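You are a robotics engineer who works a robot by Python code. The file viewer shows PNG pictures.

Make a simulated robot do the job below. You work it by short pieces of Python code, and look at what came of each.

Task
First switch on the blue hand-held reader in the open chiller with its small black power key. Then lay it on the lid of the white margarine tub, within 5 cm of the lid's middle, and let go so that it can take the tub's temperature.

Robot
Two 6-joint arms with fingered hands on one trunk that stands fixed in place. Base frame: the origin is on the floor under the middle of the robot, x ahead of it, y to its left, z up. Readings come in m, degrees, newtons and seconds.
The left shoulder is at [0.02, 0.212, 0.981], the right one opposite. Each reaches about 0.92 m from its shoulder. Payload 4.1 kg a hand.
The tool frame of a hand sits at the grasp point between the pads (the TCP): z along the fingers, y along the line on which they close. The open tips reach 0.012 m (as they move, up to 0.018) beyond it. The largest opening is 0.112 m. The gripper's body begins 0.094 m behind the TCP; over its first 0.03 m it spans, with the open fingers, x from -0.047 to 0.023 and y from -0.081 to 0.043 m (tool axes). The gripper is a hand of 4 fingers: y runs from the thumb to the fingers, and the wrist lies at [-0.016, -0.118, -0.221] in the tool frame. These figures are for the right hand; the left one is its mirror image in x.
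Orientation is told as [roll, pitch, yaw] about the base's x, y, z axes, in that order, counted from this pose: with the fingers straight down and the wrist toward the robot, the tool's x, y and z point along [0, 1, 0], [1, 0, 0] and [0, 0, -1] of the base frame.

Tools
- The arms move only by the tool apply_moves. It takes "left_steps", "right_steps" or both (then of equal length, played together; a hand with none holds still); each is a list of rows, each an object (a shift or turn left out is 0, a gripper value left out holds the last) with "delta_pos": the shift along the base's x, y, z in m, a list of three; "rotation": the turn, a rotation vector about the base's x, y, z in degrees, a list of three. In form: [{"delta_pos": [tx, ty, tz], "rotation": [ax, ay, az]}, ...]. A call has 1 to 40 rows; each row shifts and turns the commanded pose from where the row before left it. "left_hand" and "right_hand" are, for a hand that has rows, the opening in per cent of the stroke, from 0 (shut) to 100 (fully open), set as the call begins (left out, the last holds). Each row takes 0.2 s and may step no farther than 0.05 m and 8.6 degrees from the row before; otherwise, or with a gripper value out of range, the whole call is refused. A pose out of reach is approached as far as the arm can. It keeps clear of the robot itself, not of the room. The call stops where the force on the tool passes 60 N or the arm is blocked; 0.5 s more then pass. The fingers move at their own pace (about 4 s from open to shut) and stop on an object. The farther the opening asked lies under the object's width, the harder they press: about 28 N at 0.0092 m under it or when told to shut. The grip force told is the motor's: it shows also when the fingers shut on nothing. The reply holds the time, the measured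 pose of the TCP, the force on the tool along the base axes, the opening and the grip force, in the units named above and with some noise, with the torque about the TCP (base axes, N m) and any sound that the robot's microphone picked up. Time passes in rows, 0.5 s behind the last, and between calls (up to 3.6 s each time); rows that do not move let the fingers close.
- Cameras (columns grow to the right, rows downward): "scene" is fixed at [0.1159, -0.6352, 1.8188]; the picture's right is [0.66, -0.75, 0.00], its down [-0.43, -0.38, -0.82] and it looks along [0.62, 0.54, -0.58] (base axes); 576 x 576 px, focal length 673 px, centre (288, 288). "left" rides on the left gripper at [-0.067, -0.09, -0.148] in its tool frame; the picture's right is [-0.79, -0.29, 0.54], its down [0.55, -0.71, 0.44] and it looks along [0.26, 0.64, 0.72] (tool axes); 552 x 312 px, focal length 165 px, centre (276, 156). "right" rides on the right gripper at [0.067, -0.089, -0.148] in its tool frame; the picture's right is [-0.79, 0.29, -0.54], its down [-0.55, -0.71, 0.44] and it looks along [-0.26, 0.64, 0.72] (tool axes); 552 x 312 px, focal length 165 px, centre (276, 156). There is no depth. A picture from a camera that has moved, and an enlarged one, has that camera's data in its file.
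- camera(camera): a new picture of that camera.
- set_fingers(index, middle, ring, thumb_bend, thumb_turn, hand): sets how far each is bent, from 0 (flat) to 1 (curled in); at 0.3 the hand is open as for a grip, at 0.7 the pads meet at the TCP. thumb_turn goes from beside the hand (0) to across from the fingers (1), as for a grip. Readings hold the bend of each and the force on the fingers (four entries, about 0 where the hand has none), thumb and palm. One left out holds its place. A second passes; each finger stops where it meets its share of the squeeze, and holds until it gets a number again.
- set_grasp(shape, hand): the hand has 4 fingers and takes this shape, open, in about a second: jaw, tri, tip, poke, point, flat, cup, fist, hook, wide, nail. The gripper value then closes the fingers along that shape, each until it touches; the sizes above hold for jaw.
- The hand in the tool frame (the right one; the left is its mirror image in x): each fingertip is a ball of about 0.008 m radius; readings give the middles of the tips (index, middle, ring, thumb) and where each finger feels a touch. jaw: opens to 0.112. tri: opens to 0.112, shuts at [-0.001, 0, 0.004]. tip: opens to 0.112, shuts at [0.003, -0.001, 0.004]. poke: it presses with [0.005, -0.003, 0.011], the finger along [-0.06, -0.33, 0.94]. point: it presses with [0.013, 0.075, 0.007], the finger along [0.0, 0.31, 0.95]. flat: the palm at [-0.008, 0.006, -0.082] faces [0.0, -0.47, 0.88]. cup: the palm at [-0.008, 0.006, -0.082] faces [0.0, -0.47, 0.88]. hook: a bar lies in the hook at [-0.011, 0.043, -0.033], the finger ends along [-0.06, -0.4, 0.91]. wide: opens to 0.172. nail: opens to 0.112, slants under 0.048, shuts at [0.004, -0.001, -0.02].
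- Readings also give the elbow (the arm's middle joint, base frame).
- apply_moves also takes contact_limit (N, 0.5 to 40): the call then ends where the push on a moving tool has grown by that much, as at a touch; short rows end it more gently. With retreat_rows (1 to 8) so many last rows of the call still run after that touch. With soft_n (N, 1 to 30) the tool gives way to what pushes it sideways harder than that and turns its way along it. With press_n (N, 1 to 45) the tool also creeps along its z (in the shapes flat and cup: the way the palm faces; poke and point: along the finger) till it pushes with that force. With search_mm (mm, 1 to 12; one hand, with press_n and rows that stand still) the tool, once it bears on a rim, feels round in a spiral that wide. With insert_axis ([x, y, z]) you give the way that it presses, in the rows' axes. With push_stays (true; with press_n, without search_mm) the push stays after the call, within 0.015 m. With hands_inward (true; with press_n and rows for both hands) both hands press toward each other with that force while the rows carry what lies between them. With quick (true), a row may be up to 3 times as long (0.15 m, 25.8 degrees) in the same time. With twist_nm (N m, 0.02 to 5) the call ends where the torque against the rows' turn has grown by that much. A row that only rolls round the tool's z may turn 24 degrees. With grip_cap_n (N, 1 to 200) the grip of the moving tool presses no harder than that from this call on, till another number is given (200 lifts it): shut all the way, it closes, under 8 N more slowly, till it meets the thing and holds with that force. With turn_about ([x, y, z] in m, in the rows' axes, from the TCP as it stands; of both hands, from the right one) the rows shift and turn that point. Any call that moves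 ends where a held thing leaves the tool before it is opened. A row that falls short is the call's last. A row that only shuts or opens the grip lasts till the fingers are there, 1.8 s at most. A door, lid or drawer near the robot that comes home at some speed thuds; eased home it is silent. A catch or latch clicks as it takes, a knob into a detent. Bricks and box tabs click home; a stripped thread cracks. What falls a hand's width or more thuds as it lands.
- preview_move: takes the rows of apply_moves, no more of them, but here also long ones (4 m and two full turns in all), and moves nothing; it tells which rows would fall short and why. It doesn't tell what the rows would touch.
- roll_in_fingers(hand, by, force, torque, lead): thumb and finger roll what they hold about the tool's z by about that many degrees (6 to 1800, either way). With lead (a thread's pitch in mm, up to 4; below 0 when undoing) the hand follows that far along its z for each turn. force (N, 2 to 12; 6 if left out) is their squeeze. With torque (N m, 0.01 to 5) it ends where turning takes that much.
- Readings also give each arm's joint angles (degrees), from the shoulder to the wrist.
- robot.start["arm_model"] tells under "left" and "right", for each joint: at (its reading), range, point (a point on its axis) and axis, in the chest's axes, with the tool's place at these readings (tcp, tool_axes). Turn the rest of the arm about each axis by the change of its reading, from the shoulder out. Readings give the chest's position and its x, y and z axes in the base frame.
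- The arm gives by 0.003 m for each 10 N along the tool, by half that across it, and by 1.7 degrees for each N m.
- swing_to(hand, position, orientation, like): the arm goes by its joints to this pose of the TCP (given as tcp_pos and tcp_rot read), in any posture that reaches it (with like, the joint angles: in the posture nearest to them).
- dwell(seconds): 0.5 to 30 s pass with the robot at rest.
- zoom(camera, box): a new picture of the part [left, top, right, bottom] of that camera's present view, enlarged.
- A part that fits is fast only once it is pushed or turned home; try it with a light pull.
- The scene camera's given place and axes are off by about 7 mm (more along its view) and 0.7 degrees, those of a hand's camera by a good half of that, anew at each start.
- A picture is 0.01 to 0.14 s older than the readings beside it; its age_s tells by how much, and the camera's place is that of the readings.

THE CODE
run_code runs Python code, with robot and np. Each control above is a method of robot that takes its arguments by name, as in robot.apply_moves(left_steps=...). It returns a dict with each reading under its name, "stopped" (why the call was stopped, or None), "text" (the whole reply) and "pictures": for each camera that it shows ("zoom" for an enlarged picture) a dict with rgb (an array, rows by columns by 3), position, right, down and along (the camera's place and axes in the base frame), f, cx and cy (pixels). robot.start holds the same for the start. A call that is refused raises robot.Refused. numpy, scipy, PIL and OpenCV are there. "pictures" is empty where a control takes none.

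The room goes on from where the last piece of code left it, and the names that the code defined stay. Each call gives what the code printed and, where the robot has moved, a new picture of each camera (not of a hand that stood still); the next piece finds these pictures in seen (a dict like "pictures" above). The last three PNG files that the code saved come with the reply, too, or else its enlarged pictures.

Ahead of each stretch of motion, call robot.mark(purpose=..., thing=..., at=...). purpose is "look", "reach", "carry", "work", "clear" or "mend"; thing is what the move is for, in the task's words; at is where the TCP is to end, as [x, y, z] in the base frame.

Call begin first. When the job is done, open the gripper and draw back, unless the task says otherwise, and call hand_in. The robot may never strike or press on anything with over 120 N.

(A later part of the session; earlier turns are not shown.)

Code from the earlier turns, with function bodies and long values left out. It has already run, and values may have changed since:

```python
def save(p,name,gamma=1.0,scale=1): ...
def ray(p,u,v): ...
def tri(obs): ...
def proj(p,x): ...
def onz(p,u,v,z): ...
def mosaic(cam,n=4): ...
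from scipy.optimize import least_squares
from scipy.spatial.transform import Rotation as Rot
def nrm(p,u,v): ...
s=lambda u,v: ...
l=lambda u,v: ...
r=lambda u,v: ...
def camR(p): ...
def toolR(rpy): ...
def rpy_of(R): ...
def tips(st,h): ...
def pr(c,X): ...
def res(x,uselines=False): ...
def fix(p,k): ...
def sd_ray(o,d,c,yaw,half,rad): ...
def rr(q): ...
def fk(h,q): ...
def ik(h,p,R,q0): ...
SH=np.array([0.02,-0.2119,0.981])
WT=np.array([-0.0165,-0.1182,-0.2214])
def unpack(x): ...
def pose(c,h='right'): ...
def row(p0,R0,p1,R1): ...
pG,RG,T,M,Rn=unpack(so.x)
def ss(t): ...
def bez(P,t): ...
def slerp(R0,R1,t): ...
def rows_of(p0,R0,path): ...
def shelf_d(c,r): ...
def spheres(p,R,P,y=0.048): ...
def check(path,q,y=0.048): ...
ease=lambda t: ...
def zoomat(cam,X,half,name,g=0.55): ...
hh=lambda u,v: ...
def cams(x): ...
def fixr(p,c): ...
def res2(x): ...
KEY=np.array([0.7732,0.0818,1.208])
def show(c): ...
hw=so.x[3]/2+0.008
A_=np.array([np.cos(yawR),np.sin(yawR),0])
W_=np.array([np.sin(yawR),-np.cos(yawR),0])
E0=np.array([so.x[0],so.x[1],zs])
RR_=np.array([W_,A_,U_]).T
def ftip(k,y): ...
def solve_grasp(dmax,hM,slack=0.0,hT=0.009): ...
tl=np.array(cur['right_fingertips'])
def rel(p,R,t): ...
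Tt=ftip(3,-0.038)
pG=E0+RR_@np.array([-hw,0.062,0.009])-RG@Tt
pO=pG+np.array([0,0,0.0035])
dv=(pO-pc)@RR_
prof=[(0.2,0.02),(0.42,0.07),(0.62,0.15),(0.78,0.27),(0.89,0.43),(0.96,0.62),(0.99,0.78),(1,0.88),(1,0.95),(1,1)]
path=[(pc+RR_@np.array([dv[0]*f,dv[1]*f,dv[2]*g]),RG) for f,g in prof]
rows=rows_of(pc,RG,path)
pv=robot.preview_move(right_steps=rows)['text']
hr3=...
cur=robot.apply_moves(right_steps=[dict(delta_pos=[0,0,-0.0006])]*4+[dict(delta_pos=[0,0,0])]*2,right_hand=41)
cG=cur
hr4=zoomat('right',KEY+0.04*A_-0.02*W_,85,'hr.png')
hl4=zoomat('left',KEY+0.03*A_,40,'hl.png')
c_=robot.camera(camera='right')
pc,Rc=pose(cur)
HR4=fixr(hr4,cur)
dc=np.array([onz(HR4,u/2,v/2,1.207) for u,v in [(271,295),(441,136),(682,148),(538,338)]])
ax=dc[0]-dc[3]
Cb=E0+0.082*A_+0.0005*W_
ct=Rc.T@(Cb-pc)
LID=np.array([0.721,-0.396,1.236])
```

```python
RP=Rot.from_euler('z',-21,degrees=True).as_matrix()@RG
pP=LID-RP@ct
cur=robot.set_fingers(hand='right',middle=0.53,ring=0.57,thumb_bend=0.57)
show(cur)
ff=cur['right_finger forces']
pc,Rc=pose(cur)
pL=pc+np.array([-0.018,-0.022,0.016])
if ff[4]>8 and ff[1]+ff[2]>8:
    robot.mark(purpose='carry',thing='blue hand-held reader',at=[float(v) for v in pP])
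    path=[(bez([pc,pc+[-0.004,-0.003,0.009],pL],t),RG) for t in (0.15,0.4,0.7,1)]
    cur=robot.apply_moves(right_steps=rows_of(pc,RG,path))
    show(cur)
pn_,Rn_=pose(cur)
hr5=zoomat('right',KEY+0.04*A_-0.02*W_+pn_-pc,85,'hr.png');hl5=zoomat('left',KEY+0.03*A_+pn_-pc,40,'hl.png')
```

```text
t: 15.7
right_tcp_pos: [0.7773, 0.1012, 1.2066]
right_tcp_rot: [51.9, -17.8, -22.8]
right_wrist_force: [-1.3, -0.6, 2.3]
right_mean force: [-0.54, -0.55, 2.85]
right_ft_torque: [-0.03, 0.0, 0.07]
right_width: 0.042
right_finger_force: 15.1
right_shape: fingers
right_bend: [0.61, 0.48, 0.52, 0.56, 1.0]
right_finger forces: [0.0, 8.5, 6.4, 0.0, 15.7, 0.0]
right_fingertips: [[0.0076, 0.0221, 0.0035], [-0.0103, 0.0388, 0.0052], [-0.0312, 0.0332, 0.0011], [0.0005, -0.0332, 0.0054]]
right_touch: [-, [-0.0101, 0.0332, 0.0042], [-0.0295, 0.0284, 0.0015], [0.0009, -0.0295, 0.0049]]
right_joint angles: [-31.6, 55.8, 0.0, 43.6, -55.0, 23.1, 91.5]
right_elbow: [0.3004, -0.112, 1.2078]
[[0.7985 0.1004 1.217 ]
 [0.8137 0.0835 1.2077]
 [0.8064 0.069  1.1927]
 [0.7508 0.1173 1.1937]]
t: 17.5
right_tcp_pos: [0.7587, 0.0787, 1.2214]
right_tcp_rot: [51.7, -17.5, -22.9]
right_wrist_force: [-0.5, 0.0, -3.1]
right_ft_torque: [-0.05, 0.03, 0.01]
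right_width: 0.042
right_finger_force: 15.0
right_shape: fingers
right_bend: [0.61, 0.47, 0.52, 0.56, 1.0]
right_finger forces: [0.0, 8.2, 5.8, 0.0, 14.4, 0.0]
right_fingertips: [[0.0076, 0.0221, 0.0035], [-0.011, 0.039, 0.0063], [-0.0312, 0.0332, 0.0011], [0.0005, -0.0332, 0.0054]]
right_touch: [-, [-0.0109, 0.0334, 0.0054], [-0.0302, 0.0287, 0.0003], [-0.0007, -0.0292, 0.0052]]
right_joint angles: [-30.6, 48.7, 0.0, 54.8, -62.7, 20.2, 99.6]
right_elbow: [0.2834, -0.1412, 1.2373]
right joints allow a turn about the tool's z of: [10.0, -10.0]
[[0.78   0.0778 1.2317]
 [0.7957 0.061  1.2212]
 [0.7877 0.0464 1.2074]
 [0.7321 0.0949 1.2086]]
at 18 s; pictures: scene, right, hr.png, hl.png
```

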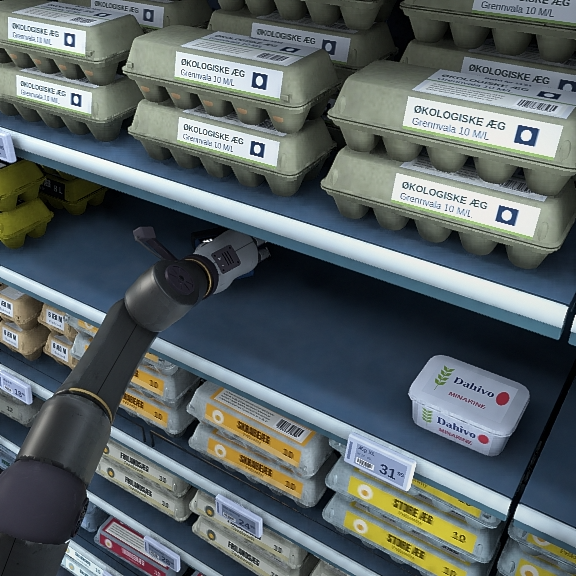

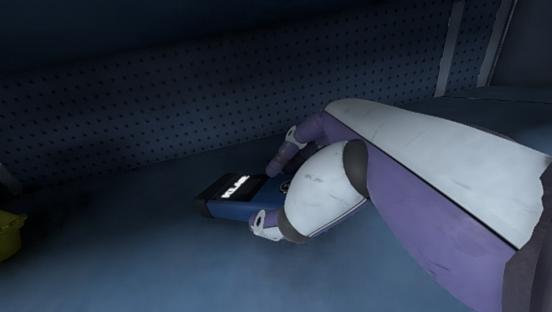

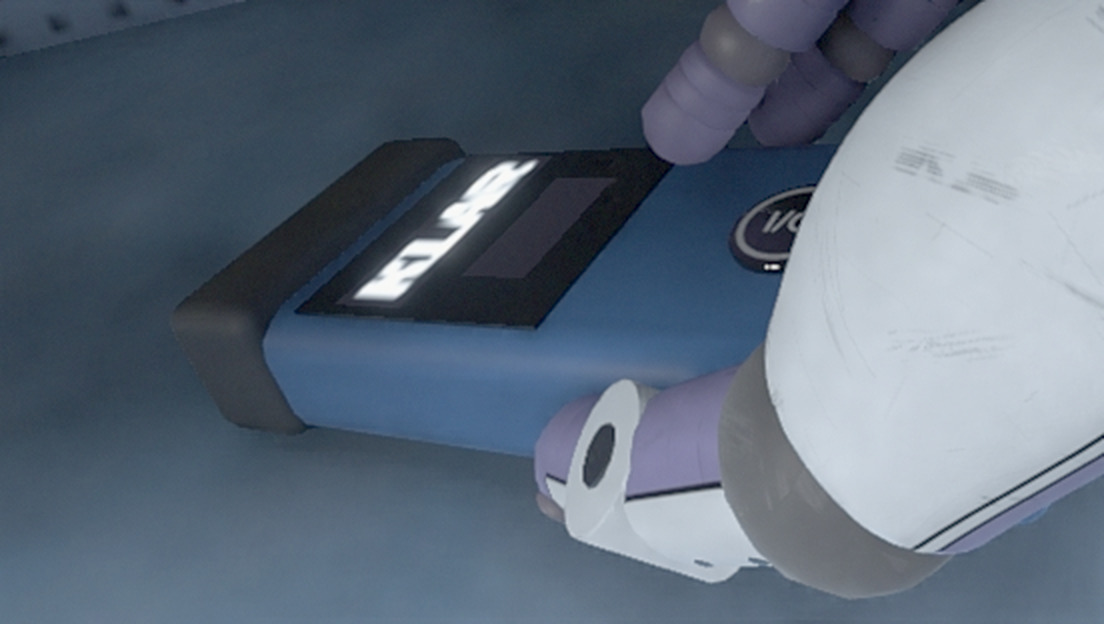

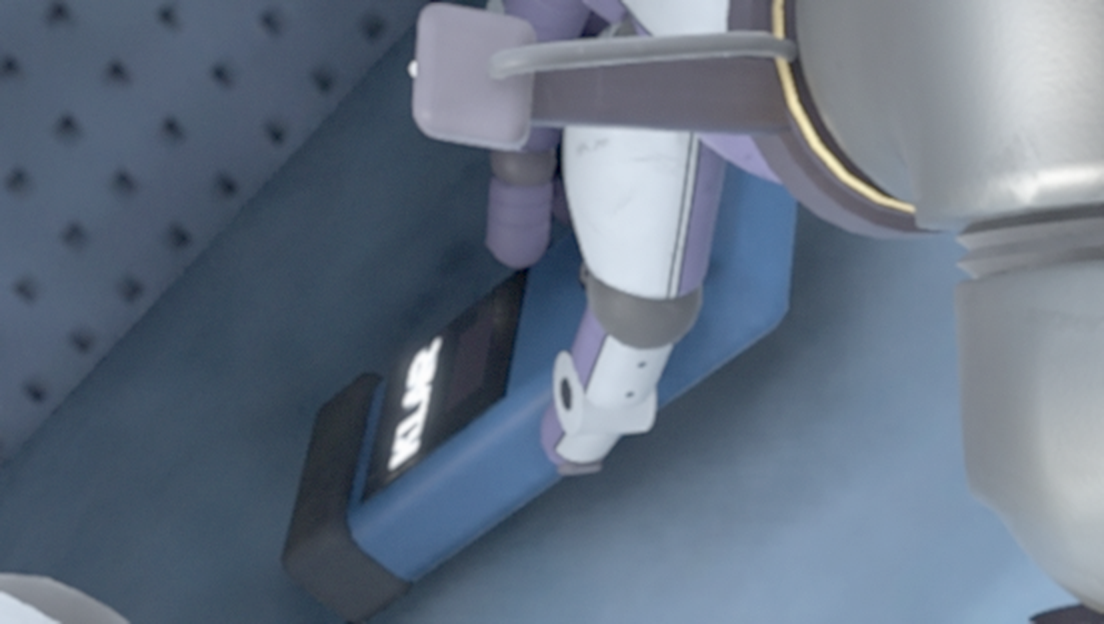

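```python
HR3=fixr(hr3,cG)
DM=np.array([(onz(HR3,u/2,v/2,1.207)-E0)@RR_ for u,v in [(262,303),(433,137),(677,148),(541,343)]]);print(DM)
KM=(KEY-E0)@RR_
def fitpose(obs,c0,R0_):
    def f(x):
        R=Rot.from_rotvec(x[3:]).as_matrix()@R0_
        return np.concatenate([(proj(cam,x[:3]+R@(np.array(m)-[0,0.082,0]))-np.array(uv))/cam['f']/0.002 for cam,m,uv in obs])
    so=least_squares(f,np.r_[c0,0,0,0],loss='soft_l1');return so.x[:3],Rot.from_rotvec(so.x[3:]).as_matrix()@R0_,np.round(so.fun,1)
def report(c_,R):
    print('underside middle',c_,'yaw %.1f pitch %.1f roll %.1f'%(np.degrees(np.arctan2(R[1,1],R[0,1])),np.degrees(np.arcsin(R[2,1])),np.degrees(np.arcsin(R[2,0]))))
    print('corner z',[round((c_+R@[w,a,0])[2],4) for a in (-0.082,0.082) for w in (-0.031,0.031)])
HL4=fix(hl4,'l')
c4,R4,e=fitpose([(HR4,DM[i],(u/2,v/2)) for i,(u,v) in ((0,(271,295)),(1,(441,136)),(3,(538,338)))]+[(HL4,DM[i],(u/2,v/2)) for i,(u,v) in ((0,(352,473)),(1,(374,350)),(3,(510,387)))],Cb,RR_);print(e);report(c4,R4)
HR5=fixr(hr5,cur);HL5=fix(hl5,'l')
c5,R5,e=fitpose([(HR5,DM[i],(u/2,v/2)) for i,(u,v) in ((0,(295,313)),(1,(467,154)),(3,(536,329)))]+[(HL5,DM[i],(u/2,v/2)) for i,(u,v) in ((0,(362,503)),(2,(527,269)),(3,(506,396)))],Cb,RR_);print(e);report(c5,R5)
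hr6=zoomat('right',KEY+0.04*A_-0.02*W_+pn_-pc,85,'hr.png');hl6=zoomat('left',KEY+0.06*A_+pn_-pc-[0,0,0.02],40,'hl.png');hs6=zoomat('scene',KEY,60,'hs.png')
```

```text
[[-0.0261  0.1318  0.0251]
 [ 0.0266  0.1325  0.0251]
 [ 0.027   0.0751  0.0251]
 [-0.0262  0.075   0.0251]]
[-0.5  0.2  1.   0.   0.5 -0.3 -0.8  1.5 -0.9 -0.2 -0.1  1. ]
underside middle [0.7915 0.1206 1.1809] yaw 65.6 pitch 0.0 roll 0.1
corner z [np.float64(1.1808), np.float64(1.1809), np.float64(1.1809), np.float64(1.1809)]
[ 0.3 -0.3 -0.3  0.4  0.   0.2 -0.9  0.3  0.2 -2.5 -0.2  0. ]
underside middle [0.775  0.0956 1.1932] yaw 63.7 pitch -7.7 roll -0.6
corner z [np.float64(1.2046), np.float64(1.204), np.float64(1.1825), np.float64(1.1819)]
at 18 s; pictures: hr.png, hl.png, hs.png
```

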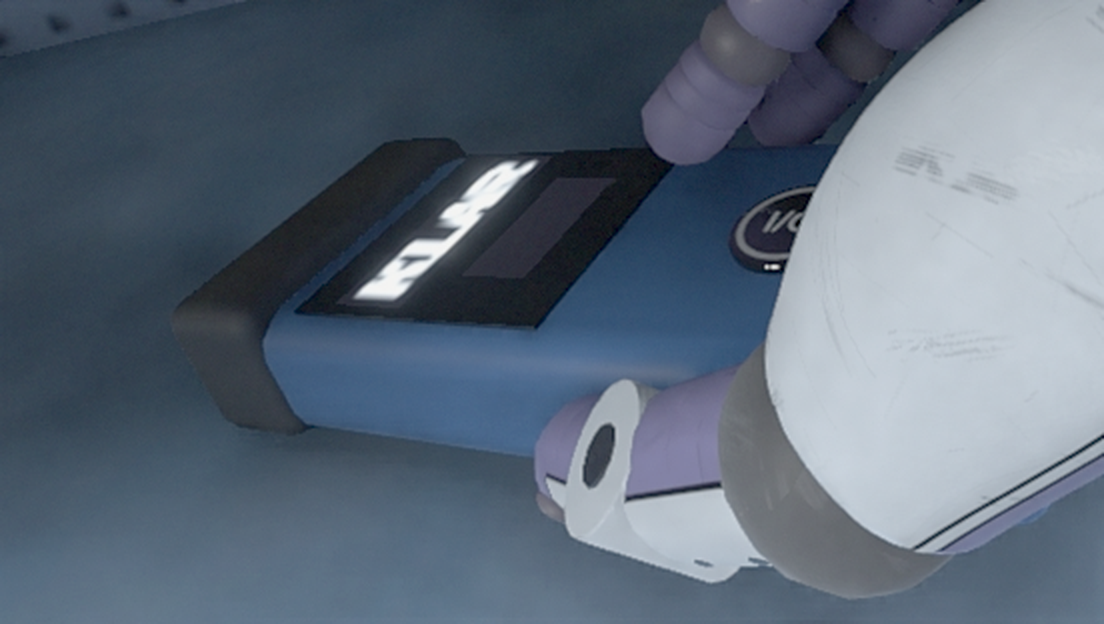

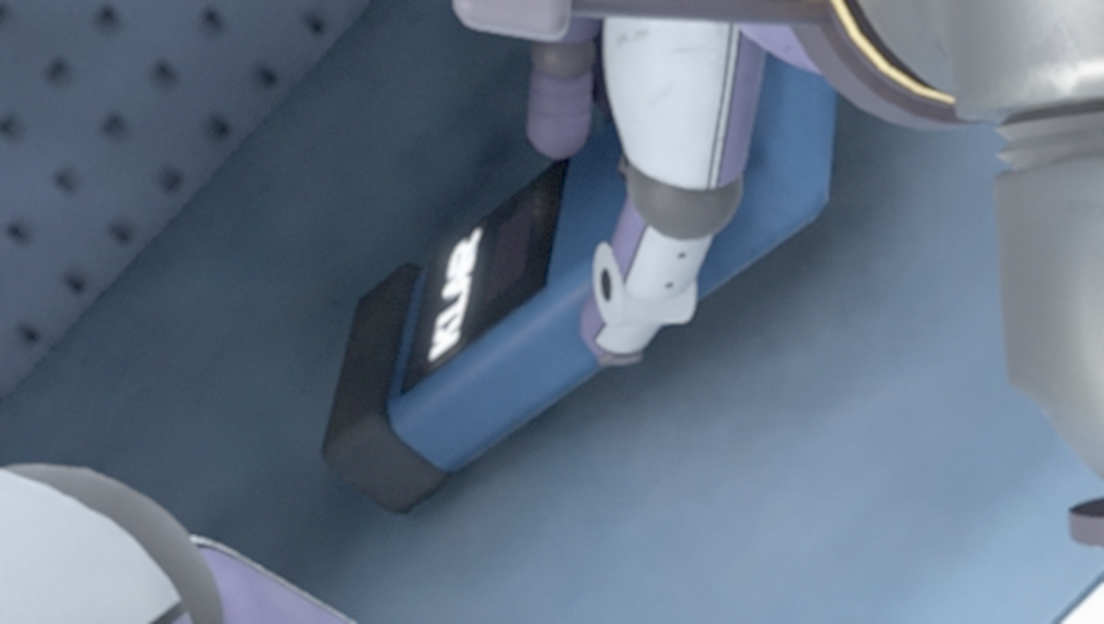

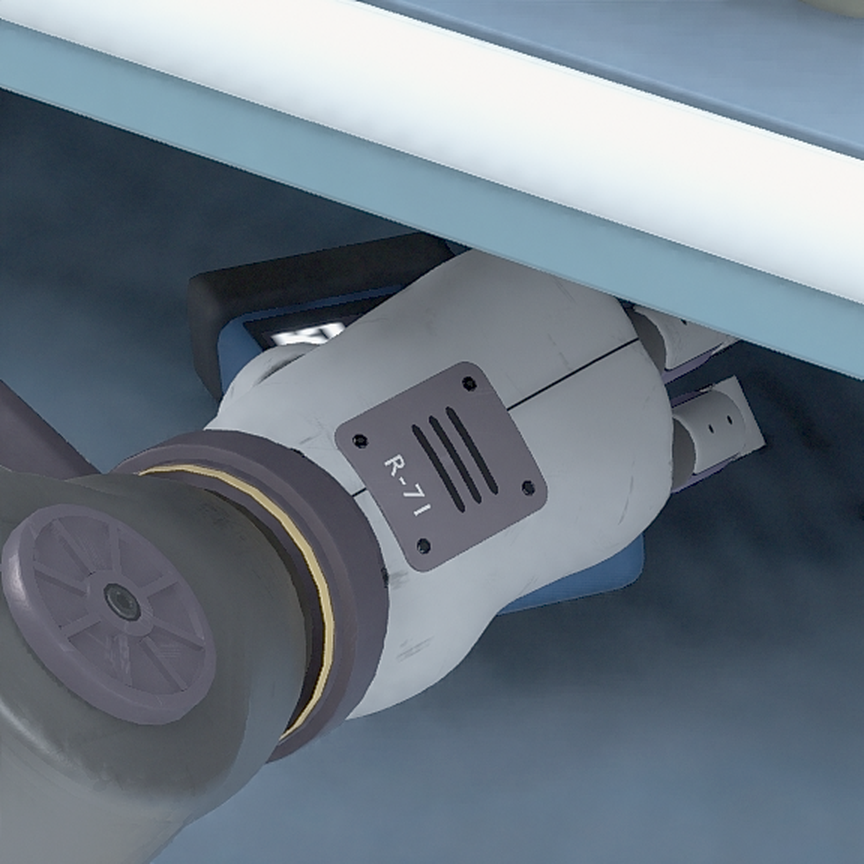

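```python
def spheres(p,R,P,y=0.048):
    S={'cam':([0.067,-0.089,-0.148],0.024),'wrist':(WT,0.06),'flange':([-0.0165,-0.072,-0.16],0.045),'palm':([-0.013,-0.03,-0.115],0.04),'knuck':([-0.013,0.02,-0.09],0.04),
       'T':(ftip(3,-y),0.011),'R':(ftip(2,y),0.008),'I':(ftip(0,y),0.009)}
    o={k:(p+R@np.array(c),r) for k,(c,r) in S.items()}
    o['fore']=((P[4]+P[5])/2,0.055);o['elbow']=(P[3],0.07);return o
def frame(yaw): 
    y=np.radians(yaw);return np.array([[np.sin(y),-np.cos(y),0],[np.cos(y),np.sin(y),0],[0,0,1]]).T
Rl0=RR_.T@RG
def grasp_local(hM,aT=0.002,frac=0.3):
    def un(x):
        R=Rot.from_rotvec(x[3:6]).as_matrix()@Rl0
        return x[:3],R,[x[:3]+R@ftip(k,y) for k,y in ((3,x[6]),(1,x[7]),(2,x[8]))]
    def f(x):
        p,R,(T,M,Rn)=un(x);h=0.0375
        return [T[0]+h,M[0]-h,Rn[0]-h,x[6]+(x[7]+x[8])/2,T[2]-0.0125,Rn[2]-0.0095,M[2]-hM,T[1]-aT,T[1]-((1-frac)*M[1]+frac*Rn[1])]
    so=least_squares(f,[0,0,0.02,0,0,0,-0.036,0.038,0.034]);return un(so.x)+(so.x[6:],)
for hM in (0.017,0.018,0.019,0.020):
    pl,Rl,tt,yy=grasp_local(hM,0.005)
    print('==',hM,pl,tt,yy,Rl[2])
    for yaw in (40,50,60):
        F=frame(yaw);print(yaw,end=' ');check([(LID+[-0.004,0,0.015]+F@pl,F@Rl)],[3,25,0,50,-8,31,39],0.036)
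```

```text
== 0.017 [-0.0026  0.0103  0.0202] [array([-0.0375,  0.005 ,  0.0125]), array([0.0375, 0.011 , 0.017 ]), array([ 0.0375, -0.0089,  0.0095])] [-0.036   0.0385  0.0334] [ 0.5006  0.1492 -0.8527]
40 [ 0.723 -0.387  1.271] [ -5.  41.  19. -26.  60.  41.] err 0.0277 reach 0.708 elb [ 0.29 -0.28  1.23] T 0.070 cam -0.024
50 [ 0.722 -0.386  1.271] [ -2.  40.  16. -15.  61.  29.] err 0.0359 reach 0.719 elb [ 0.29 -0.29  1.23] T 0.070 cam -0.021
60 [ 0.72  -0.386  1.271] [ 1. 40. 14. -4. 63. 17.] err 0.0468 reach 0.736 elb [ 0.29 -0.3   1.22] T 0.070 cam -0.012
== 0.018 [-0.0027  0.0099  0.0207] [array([-0.0375,  0.005 ,  0.0125]), array([0.0375, 0.0109, 0.018 ]), array([ 0.0375, -0.0087,  0.0095])] [-0.036   0.0386  0.0333] [ 0.539   0.168  -0.8254]
40 [ 0.723 -0.388  1.272] [ -4.  41.  18. -24.  59.  41.] err 0.0221 reach 0.699 elb [ 0.29 -0.28  1.23] T 0.070 cam -0.024
50 [ 0.721 -0.387  1.272] [ -1.  40.  16. -12.  61.  28.] err 0.0312 reach 0.711 elb [ 0.29 -0.3   1.23] T 0.070 cam -0.015
60 [ 0.72  -0.386  1.272] [ 2. 41. 13. -1. 63. 17.] err 0.0430 reach 0.729 elb [ 0.29 -0.31  1.22] T 0.070 cam -0.007
== 0.019 [-0.0028  0.0096  0.0213] [array([-0.0375,  0.005 ,  0.0125]), array([0.0375, 0.0107, 0.019 ]), array([ 0.0375, -0.0084,  0.0095])] [-0.036   0.0386  0.0333] [ 0.5766  0.1867 -0.7954]
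40 [ 0.723 -0.388  1.272] [ -3.  41.  18. -21.  59.  40.] err 0.0164 reach 0.689 elb [ 0.29 -0.29  1.23] T 0.070 cam -0.019
50 [ 0.721 -0.387  1.272] [-0. 41. 15. -9. 60. 28.] err 0.0264 reach 0.703 elb [ 0.29 -0.3   1.22] T 0.070 cam -0.008
60 [ 0.719 -0.386  1.272] [ 3. 41. 13.  2. 63. 17.] err 0.0392 reach 0.722 elb [ 0.29 -0.31  1.22] T 0.070 cam -0.001
== 0.02 [-0.0029  0.0092  0.0219] [array([-0.0375,  0.005 ,  0.0125]), array([0.0375, 0.0106, 0.02  ]), array([ 0.0375, -0.008 ,  0.0095])] [-0.036   0.0387  0.0332] [ 0.6134  0.2051 -0.7627]
40 [ 0.722 -0.388  1.273] [ -2.  41.  17. -19.  58.  40.] err 0.0107 reach 0.680 elb [ 0.29 -0.29  1.23] T 0.070 cam -0.011
50 [ 0.721 -0.387  1.273] [ 1. 41. 14. -6. 59. 27.] err 0.0216 reach 0.695 elb [ 0.29 -0.3   1.22] T 0.070 cam -0.001
60 [ 0.719 -0.387  1.273] [ 4. 41. 12.  5. 62. 16.] err 0.0353 reach 0.716 elb [ 0.29 -0.32  1.22] T 0.070 cam 0.005
at 18 s; pictures: none, as the robot has not moved
```

```python
def grasp_local(hM,aT=0.002,frac=0.3,hT=0.0115):
    def un(x):
        R=Rot.from_rotvec(x[3:6]).as_matrix()@Rl0
        return x[:3],R,[x[:3]+R@ftip(k,y) for k,y in ((3,x[6]),(1,x[7]),(2,x[8]))]
    def f(x):
        p,R,(T,M,Rn)=un(x);h=0.0375
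        return [T[0]+h,M[0]-h,Rn[0]-h,x[6]+(x[7]+x[8])/2,T[2]-hT,Rn[2]-0.009,M[2]-hM,T[1]-aT,T[1]-((1-frac)*M[1]+frac*Rn[1])]
    so=least_squares(f,[0,0,0.02,0,0,0,-0.036,0.038,0.034]);return un(so.x)+(so.x[6:],)
for hM in (0.021,0.022,0.023):
    pl,Rl,tt,yy=grasp_local(hM,0.002,0.25)
    print('==',hM,pl,tt,yy,Rl[2],rpy_of(frame(63.7)@Rl))
    for yaw in (30,37,44,51):
        F=frame(yaw);print(yaw,end=' ');check([(LID+[-0.006,0,0.015]+F@pl,F@Rl)],[3,25,0,50,-8,31,39],0.036)
print('present tips in reader frame',(tips(cur,'right')-c5)@R5)
```

```text
== 0.021 [-0.003   0.0052  0.0219] [array([-0.0375,  0.002 ,  0.0115]), array([0.0375, 0.0064, 0.021 ]), array([ 0.0375, -0.0113,  0.009 ])] [-0.036   0.0388  0.0332] [ 0.6659  0.2387 -0.7069] [ 43.2896 -13.8091 -17.0499]
30 [ 0.718 -0.391  1.273] [ -4.  30.  47. -39.  40.  67.] err 0.0000 reach 0.649 elb [ 0.24 -0.3   1.27] T 0.070 cam -0.004
37 [ 0.717 -0.39   1.273] [ -2.  33.  35. -23.  46.  48.] err 0.0000 reach 0.656 elb [ 0.25 -0.3   1.26] T 0.070 cam 0.003
44 [ 0.717 -0.39   1.273] [ 0. 41. 15. -9. 58. 34.] err 0.0032 reach 0.666 elb [ 0.29 -0.3   1.22] T 0.070 cam 0.010
51 [ 0.716 -0.39   1.273] [ 3. 41. 13.  0. 59. 25.] err 0.0125 reach 0.680 elb [ 0.29 -0.31  1.22] T 0.070 cam 0.016
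== 0.022 [-0.0031  0.0047  0.0224] [array([-0.0375,  0.002 ,  0.0115]), array([0.0375, 0.0063, 0.022 ]), array([ 0.0375, -0.0108,  0.009 ])] [-0.036   0.0389  0.0331] [ 0.7     0.2563 -0.6666] [ 46.4012 -14.8524 -17.5416]
30 [ 0.718 -0.391  1.273] [ -3.  27.  55. -42.  33.  72.] err 0.0000 reach 0.638 elb [ 0.22 -0.31  1.28] T 0.070 cam 0.004
37 [ 0.717 -0.391  1.273] [ -1.  30.  44. -22.  38.  51.] err 0.0000 reach 0.646 elb [ 0.24 -0.31  1.27] T 0.070 cam 0.012
44 [ 0.716 -0.39   1.273] [ 1. 36. 26. -6. 49. 34.] err 0.0000 reach 0.657 elb [ 0.27 -0.31  1.24] T 0.070 cam 0.018
51 [ 0.716 -0.39   1.273] [ 4. 41. 12.  4. 59. 24.] err 0.0078 reach 0.672 elb [ 0.29 -0.32  1.22] T 0.070 cam 0.023
== 0.023 [-0.0032  0.0043  0.0229] [array([-0.0375,  0.002 ,  0.0115]), array([0.0375, 0.0061, 0.023 ]), array([ 0.0375, -0.0102,  0.009 ])] [-0.036   0.0391  0.033 ] [ 0.733   0.2736 -0.6228] [ 49.6445 -15.8812 -18.081 ]
30 [ 0.717 -0.391  1.274] [ -2.  24.  62. -47.  26.  79.] err 0.0000 reach 0.628 elb [ 0.21 -0.32  1.29] T 0.070 cam 0.014
37 [ 0.716 -0.391  1.274] [ -0.  27.  51. -22.  31.  52.] err 0.0000 reach 0.636 elb [ 0.22 -0.32  1.28] T 0.070 cam 0.021
44 [ 0.716 -0.391  1.274] [ 2. 32. 36. -3. 42. 33.] err 0.0000 reach 0.648 elb [ 0.25 -0.32  1.26] T 0.070 cam 0.027
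51 [ 0.715 -0.391  1.274] [ 5. 42. 11.  8. 59. 23.] err 0.0030 reach 0.664 elb [ 0.29 -0.32  1.21] T 0.070 cam 0.031
present tips in reader frame [[ 0.0119 -0.0188  0.0363]
 [ 0.0336 -0.0254  0.0251]
 [ 0.033  -0.0401  0.0092]
 [-0.0383 -0.0215  0.0122]]
at 18 s; pictures: none, as the robot has not moved
```

```python
pl,Rl,tt,yy=grasp_local(0.0225,0.004,0.1);print(pl,tt,rpy_of(frame(63.7)@Rl))
F=frame(63.7);sh=-0.06*F[:,1]
cN=np.r_[(c5+sh)[:2],1.1812]
check([(cN+F@pl,F@Rl)],cur['right_joint angles'],0.036)
pc,Rc=pose(cur)
pD=np.r_[(pc+sh)[:2],1.2066]
path=[(bez([pc,pc+0.6*sh+[0,0,-0.006],pD+[0,0,0.005],pD],ease(i/7)),RG) for i in range(1,8)]
check(path,cur['right_joint angles'],0.036)
robot.mark(purpose='mend',thing='blue hand-held reader',at=[float(v) for v in pD])
cur=robot.apply_moves(right_steps=rows_of(pc,RG,path));show(cur)
hr7=zoomat('right',cN+[0,0,0.025]-0.02*W_,85,'hr.png');hl7=zoomat('left',cN+[0,0,0.02],40,'hl.png')
```

```text
[-0.003   0.0053  0.0227] [array([-0.0375,  0.004 ,  0.0115]), array([0.0375, 0.0057, 0.0225]), array([ 0.0375, -0.0109,  0.009 ])] [ 48.4407 -15.4275 -19.7735]
[0.748 0.048 1.204] [-29.  45.  60. -52.  20.  87.] err 0.0000 reach 0.634 elb [ 0.27 -0.16  1.25] T -0.000 wrist 0.055
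[0.755 0.071 1.22 ] [-29.  46.  60. -69.  18. 106.] err 0.0000 reach 0.639 elb [ 0.28 -0.16  1.25] T 0.015 wrist 0.055
[0.749 0.058 1.218] [-28.  43.  66. -77.  16. 114.] err 0.0000 reach 0.629 elb [ 0.27 -0.17  1.26] T 0.012 wrist 0.060
[0.742 0.045 1.215] [-26.  41.  71. -85.  14. 122.] err 0.0000 reach 0.619 elb [ 0.26 -0.19  1.26] T 0.010 cam 0.063
[0.737 0.035 1.212] [-24.  39.  74. -93.  12. 129.] err 0.0000 reach 0.611 elb [ 0.26 -0.2   1.27] T 0.007 cam 0.066
[0.734 0.028 1.21 ] [-23.  38.  76. -98.  11. 134.] err 0.0000 reach 0.606 elb [ 0.26 -0.21  1.27] T 0.005 cam 0.068
[0.732 0.025 1.208] [ -23.   37.   77. -101.   11.  137.] err 0.0000 reach 0.603 elb [ 0.25 -0.21  1.27] T 0.003 cam 0.071
[0.732 0.025 1.207] [ -23.   37.   78. -102.   11.  138.] err 0.0000 reach 0.602 elb [ 0.25 -0.21  1.27] T 0.001 cam 0.072
t: 20.1
right_tcp_pos: [0.7334, 0.0228, 1.2063]
right_tcp_rot: [51.9, -17.7, -23.0]
right_wrist_force: [0.7, -1.9, -1.5]
right_ft_torque: [0.05, -0.02, 0.0]
right_width: 0.0417
right_finger_force: 15.4
right_shape: fingers
right_bend: [0.61, 0.47, 0.51, 0.56, 1.0]
right_finger forces: [0.0, 8.7, 6.1, 0.0, 14.9, 0.0]
right_fingertips: [[0.0076, 0.0221, 0.0035], [-0.0114, 0.0387, 0.0049], [-0.0316, 0.0338, 0.0021], [0.0005, -0.0332, 0.0054]]
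right_touch: [-, [-0.0105, 0.0339, 0.0045], [-0.0297, 0.029, 0.0004], [-0.0009, -0.0291, 0.0056]]
right_joint angles: [-22.3, 37.3, 0.0, 77.3, -103.2, 10.4, 138.7]
right_elbow: [0.2569, -0.2149, 1.2733]
right joints allow a turn about the tool's z of: [0.0, 0.0]
[[ 0.7546  0.0219  1.2167]
 [ 0.7695  0.004   1.2066]
 [ 0.7634 -0.0093  1.1917]
 [ 0.7069  0.039   1.1934]]
at 20 s; pictures: scene, right, hr.png, hl.png
```

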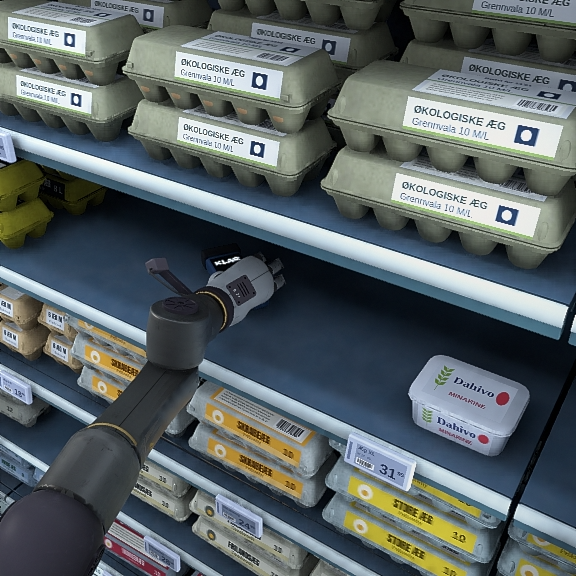

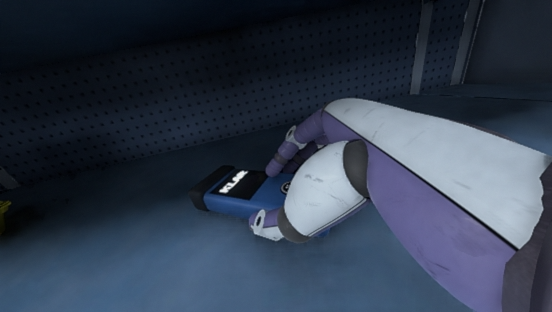

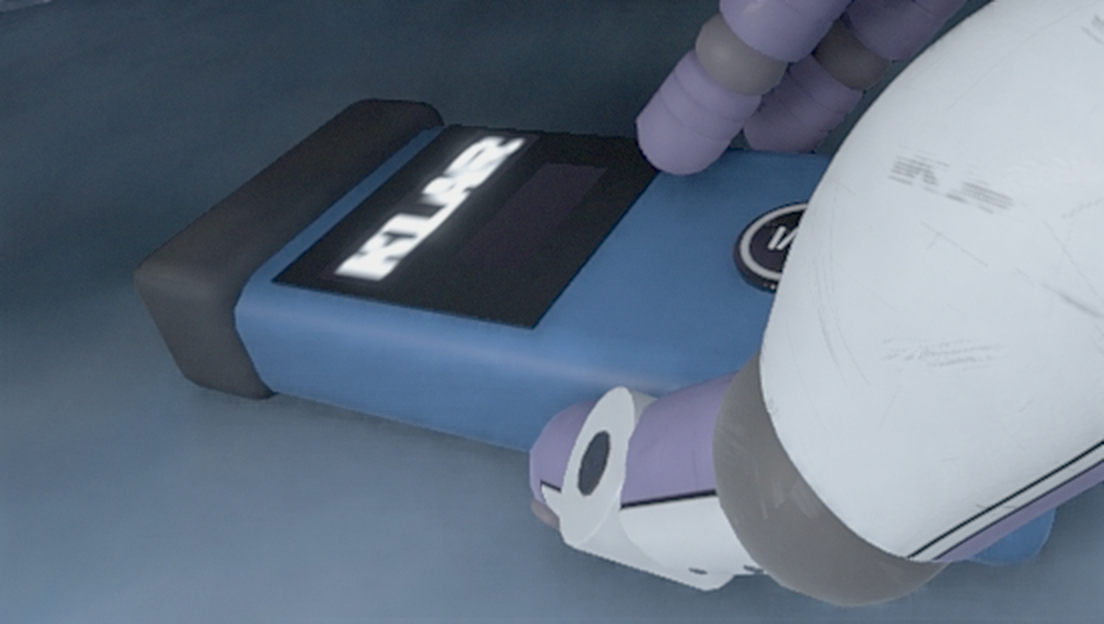

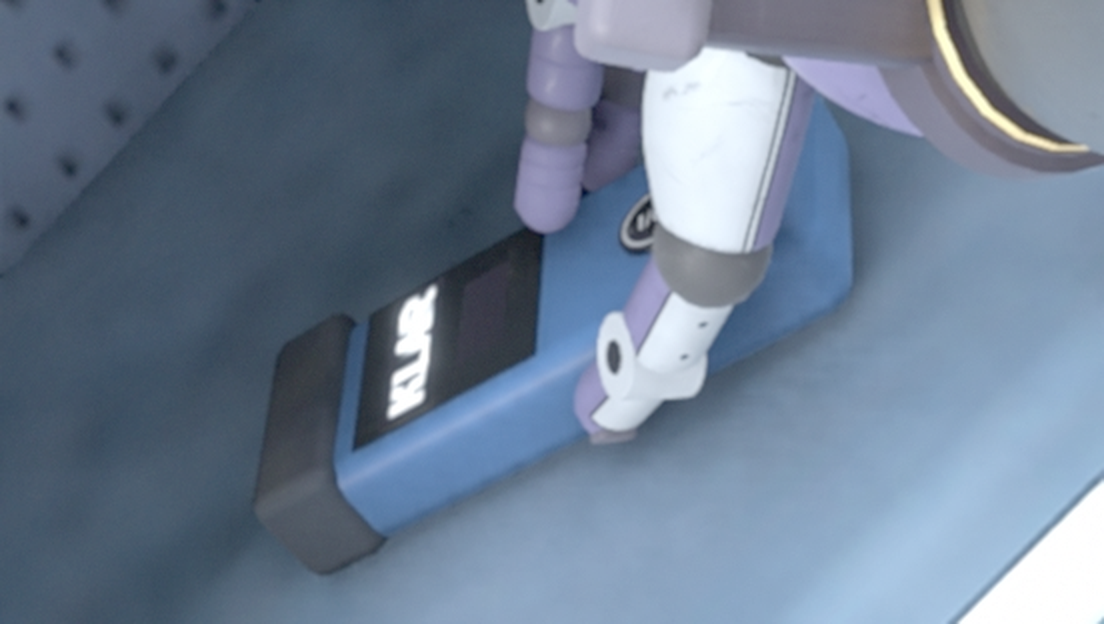

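```python
HR7=fixr(hr7,cur);HL7=fix(hl7,'l')
c7,R7,e=fitpose([(HR7,DM[i],(u/2,v/2)) for i,(u,v) in ((0,(272,281)),(1,(447,125)),(3,(534,328)))]+[(HL7,DM[i],(u/2,v/2)) for i,(u,v) in ((0,(353,450)),(1,(370,315)),(3,(535,354)))],cN,F);print(e);report(c7,R7)
print('tips',(tips(cur,'right')-c7)@R7)
yaw7=np.degrees(np.arctan2(R7[1,1],R7[0,1]));F=frame(yaw7);cN=np.r_[c7[:2],1.1812]
pG2,RG2=cN+F@pl,F@Rl
pc,Rc=pose(cur);print(pG2,rpy_of(RG2),(pG2-pc)@F)
assert abs(c7[2]-1.1812)<0.003 and abs(yaw7-63.7)<3
pa=pc+[0,0,0.003];pb=pG2+[0,0,0.004]
path=[(pc,RG),(pc+[0,0,0.0015],RG),(pa,RG)]+[(pa+(pb-pa)*ease(i/4),slerp(RG,RG2,ease(i/4))) for i in range(1,5)]
check(path,cur['right_joint angles'],0.046)
robot.mark(purpose='reach',thing='blue hand-held reader',at=[float(v) for v in pG2])
cur=robot.apply_moves(right_steps=rows_of(pc,RG,path),right_hand=68);show(cur)
print((tips(cur,'right')-cN)@F)
hr8=zoomat('right',cN+[0,0,0.025]-0.02*W_,85,'hr.png');hl8=zoomat('left',cN+[0,0,0.02],40,'hl.png')
```

```text
[-0.4  0.3  1.1 -0.1  0.4  0.  -1.4  0.3 -1.4  0.1 -0.6 -0.2]
underside middle [0.7479 0.042  1.1832] yaw 64.0 pitch -0.3 roll -0.3
corner z [np.float64(1.1837), np.float64(1.1834), np.float64(1.1829), np.float64(1.1826)]
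tips [[ 0.0147 -0.0153  0.0335]
 [ 0.0359 -0.0248  0.0235]
 [ 0.0364 -0.0394  0.0085]
 [-0.0356 -0.0207  0.01  ]]
[0.7475 0.0481 1.2039] [ 48.4407 -15.4275 -19.4243] [ 0.0016  0.0289 -0.0024]
[0.733 0.023 1.206] [ -22.   37.   77. -102.   10.  138.] err 0.0000 reach 0.603 elb [ 0.25 -0.22  1.27] T -0.002 cam 0.072
[0.733 0.023 1.208] [ -23.   37.   77. -101.   11.  136.] err 0.0000 reach 0.604 elb [ 0.25 -0.21  1.27] T -0.000 cam 0.071
[0.733 0.023 1.209] [-23.  37.  77. -99.  11. 135.] err 0.0000 reach 0.604 elb [ 0.25 -0.21  1.27] T 0.001 cam 0.069
[0.736 0.028 1.209] [-24.  38.  75. -89.  12. 125.] err 0.0000 reach 0.610 elb [ 0.26 -0.2   1.27] T 0.001 cam 0.068
[0.74  0.035 1.209] [-26.  40.  70. -71.  14. 107.] err 0.0000 reach 0.620 elb [ 0.26 -0.19  1.27] T 0.001 wrist 0.063
[0.745 0.043 1.208] [-28.  43.  63. -56.  18.  91.] err 0.0000 reach 0.630 elb [ 0.27 -0.17  1.26] T 0.001 wrist 0.056
[0.747 0.048 1.208] [-29.  45.  58. -48.  21.  84.] err 0.0000 reach 0.636 elb [ 0.27 -0.16  1.25] T 0.001 wrist 0.052
t: 23.2
right_tcp_pos: [0.7466, 0.0512, 1.207]
right_tcp_rot: [48.5, -15.3, -19.5]
right_wrist_force: [0.7, -0.1, 0.4]
right_ft_torque: [0.0, 0.02, 0.01]
right_width: 0.0771
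right_finger_force: 0.0
right_shape: jaw
right_bend: [0.43, 0.43, 0.42, 0.43, 0.99]
right_finger forces: [0.1, 0.1, 0.0, 0.0, 0.1, 0.0]
right_fingertips: [[0.01, 0.0451, 0.0048], [-0.0107, 0.0457, 0.0039], [-0.0327, 0.0465, 0.0014], [-0.0006, -0.0471, 0.0029]]
right_joint angles: [-29.3, 45.1, 0.0, 57.8, -48.1, 21.1, 83.5]
right_elbow: [0.2728, -0.1635, 1.252]
right joints allow a turn about the tool's z of: [20.0, -10.0]
[[0.7899 0.0467 1.2231]
 [0.7894 0.0316 1.2088]
 [0.7883 0.0146 1.1948]
 [0.705  0.0678 1.1923]]
[[ 0.0358  0.0226  0.0419]
 [ 0.0419  0.0089  0.0276]
 [ 0.0484 -0.007   0.0136]
 [-0.0499  0.0045  0.0111]]
at 23 s; pictures: scene, right, hr.png, hl.png
```

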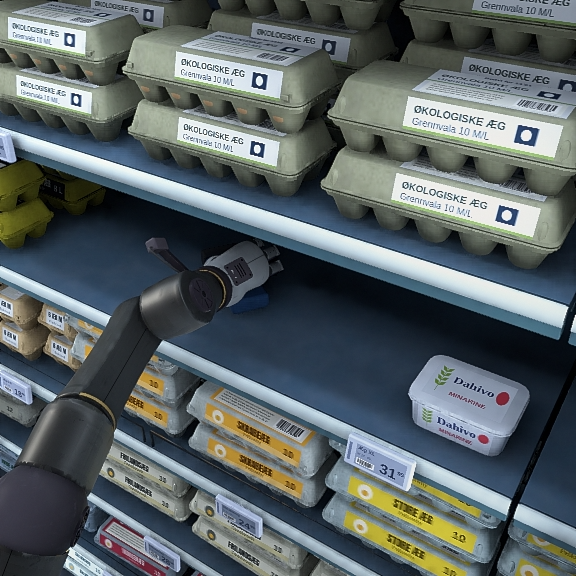

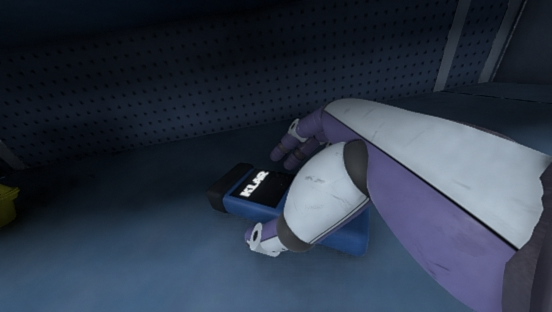

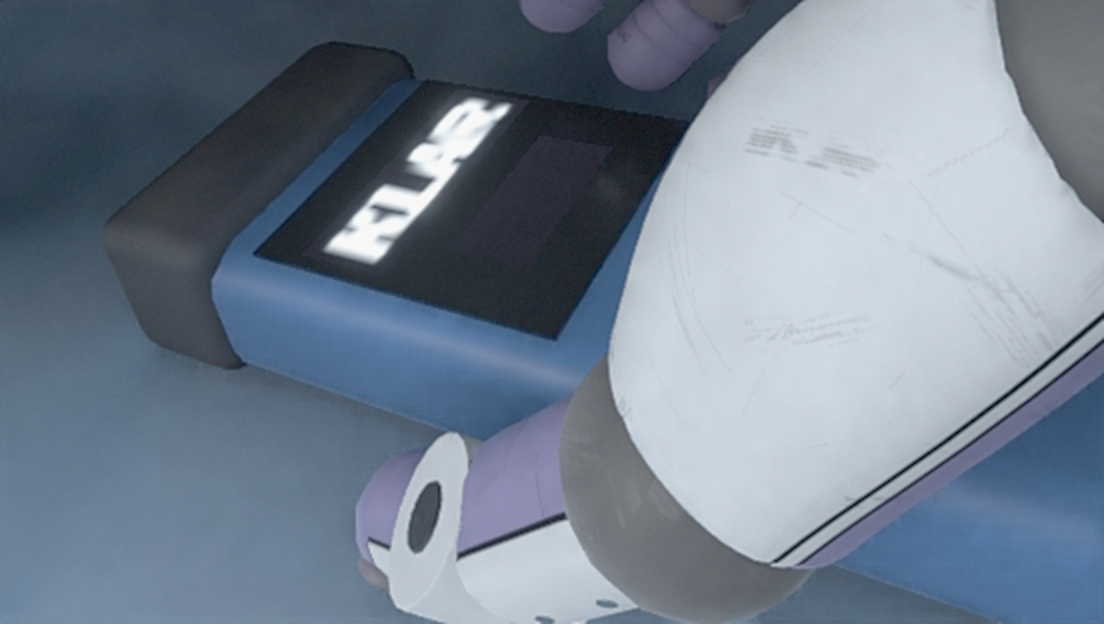

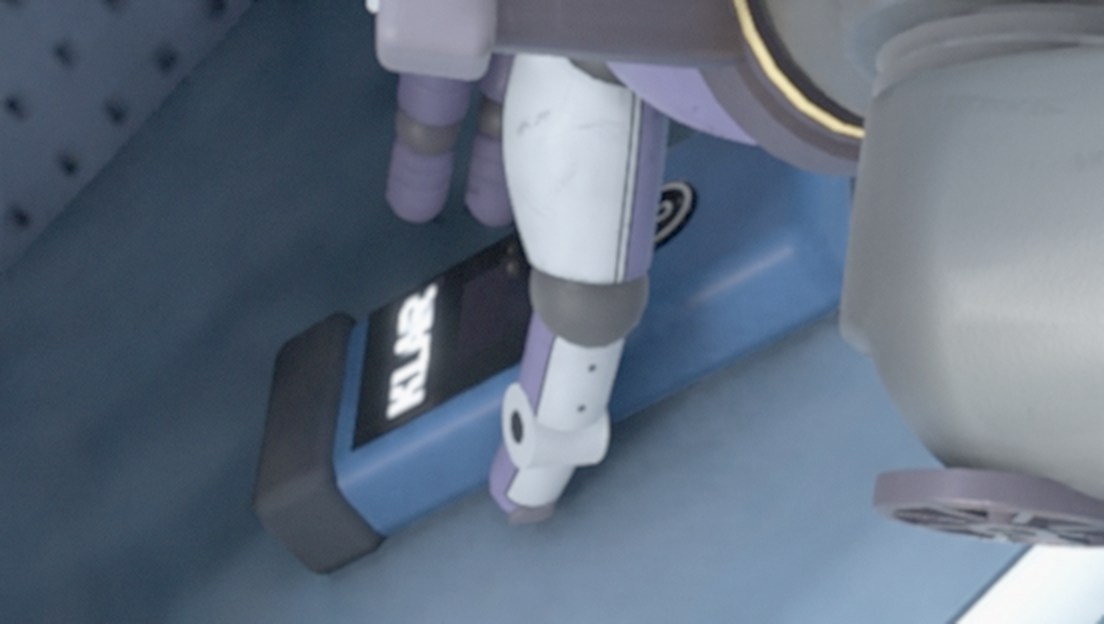

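```python
d=F@np.array([0.0015,-0.001,-0.0028])
cur=robot.apply_moves(right_steps=[dict(delta_pos=list(d/3))]*3,right_hand=51);show(cur)
cur=robot.set_fingers(hand='right',middle=0.54,ring=0.58,thumb_bend=0.58);show(cur)
print((tips(cur,'right')-cN)@F)
cG2=cur;pc,Rc=pose(cur);ct=Rc.T@(cN-pc)
RP=frame(40)@Rl;pP=LID+[-0.005,0,0]-RP@ct
ff=cur['right_finger forces']
pL=pc+np.array([-0.004,-0.03,0.02])
if ff[4]>8 and ff[1]+ff[2]>8:
    robot.mark(purpose='carry',thing='blue hand-held reader',at=[float(v) for v in pP])
    path=[(bez([pc,pc+[0,-0.004,0.012],pL],t),RG2) for t in (0.15,0.4,0.7,1)]
    cur=robot.apply_moves(right_steps=rows_of(pc,RG2,path));show(cur)
pn_,Rn_=pose(cur)
hr9=zoomat('right',cN+[0,0,0.025]-0.02*W_+pn_-pc,85,'hr.png');hl9=zoomat('left',cN+[0,0,0.02]+pn_-pc,40,'hl.png')
```

```text
t: 24.2
right_tcp_pos: [0.7474, 0.0487, 1.2047]
right_tcp_rot: [48.5, -15.2, -19.4]
right_wrist_force: [-0.2, 0.6, -0.5]
right_ft_torque: [-0.02, 0.0, -0.05]
right_width: 0.0571
right_finger_force: 10.3
right_shape: jaw
right_bend: [0.51, 0.48, 0.51, 0.5, 1.0]
right_finger forces: [0.0, 2.3, 0.0, 0.1, 2.8, 0.0]
right_fingertips: [[0.0098, 0.0337, 0.0035], [-0.0109, 0.0386, 0.0036], [-0.0312, 0.034, 0.0014], [0.0006, -0.0375, 0.0034]]
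right_touch: [-, [-0.0092, 0.0329, 0.0037], -, [-0.0013, -0.0305, 0.0042]]
right_joint angles: [-28.9, 44.8, 0.0, 58.9, -49.4, 20.4, 84.9]
right_elbow: [0.2719, -0.1628, 1.2535]
right joints allow a turn about the tool's z of: [20.0, -10.0]
[[0.7799 0.0469 1.2184]
 [0.7836 0.0311 1.2046]
 [0.7778 0.0172 1.1902]
 [0.7147 0.0633 1.1931]]
t: 25.1
right_tcp_pos: [0.7476, 0.0485, 1.2052]
right_tcp_rot: [48.4, -15.3, -19.6]
right_wrist_force: [-0.8, 0.1, 0.2]
right_mean force: [-0.27, 0.23, -0.07]
right_ft_torque: [-0.04, -0.07, 0.03]
right_width: 0.047
right_finger_force: 11.9
right_shape: fingers
right_bend: [0.57, 0.48, 0.53, 0.56, 0.99]
right_finger forces: [0.1, 6.0, 5.3, 0.1, 12.0, 0.0]
right_fingertips: [[0.0078, 0.0273, 0.0046], [-0.0112, 0.0377, 0.0056], [-0.0312, 0.031, 0.0013], [0.0022, -0.0343, 0.0054]]
right_touch: [-, [-0.0091, 0.033, 0.0054], [-0.03, 0.0261, 0.0008], [0.001, -0.0286, 0.005]]
right_joint angles: [-28.9, 44.7, 0.0, 59.0, -49.6, 20.2, 85.0]
right_elbow: [0.2719, -0.1628, 1.2535]
[[0.7746 0.048  1.2151]
 [0.7838 0.0322 1.2035]
 [0.7752 0.0177 1.19  ]
 [0.7188 0.0646 1.1943]]
[[ 0.0214  0.0171  0.0339]
 [ 0.0366  0.0069  0.0223]
 [ 0.0352 -0.0099  0.0088]
 [-0.0361  0.0076  0.0131]]
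t: 26.4
right_tcp_pos: [0.7435, 0.0177, 1.2254]
right_tcp_rot: [48.6, -15.3, -19.5]
right_wrist_force: [-0.2, 0.5, -2.7]
right_ft_torque: [-0.02, 0.05, -0.02]
right_width: 0.0469
right_finger_force: 11.0
right_shape: fingers
right_bend: [0.57, 0.48, 0.53, 0.56, 0.99]
right_finger forces: [0.0, 6.2, 5.6, 0.1, 11.7, 0.1]
right_fingertips: [[0.0078, 0.0273, 0.0046], [-0.0112, 0.0377, 0.0056], [-0.0312, 0.031, 0.0013], [0.0022, -0.0343, 0.0054]]
right_touch: [-, [-0.0093, 0.0328, 0.0051], [-0.0289, 0.0259, 0.0014], [-0.0003, -0.0288, 0.0048]]
right_joint angles: [-28.0, 42.6, 0.0, 55.8, -38.8, 23.6, 73.2]
right_elbow: [0.2665, -0.1738, 1.2606]
right joints allow a turn about the tool's z of: [20.0, -10.0]
[[ 0.7705  0.0173  1.2353]
 [ 0.7797  0.0015  1.2237]
 [ 0.7712 -0.0129  1.2102]
 [ 0.7146  0.0338  1.2145]]
at 26 s; pictures: scene, right, hr.png, hl.png
```

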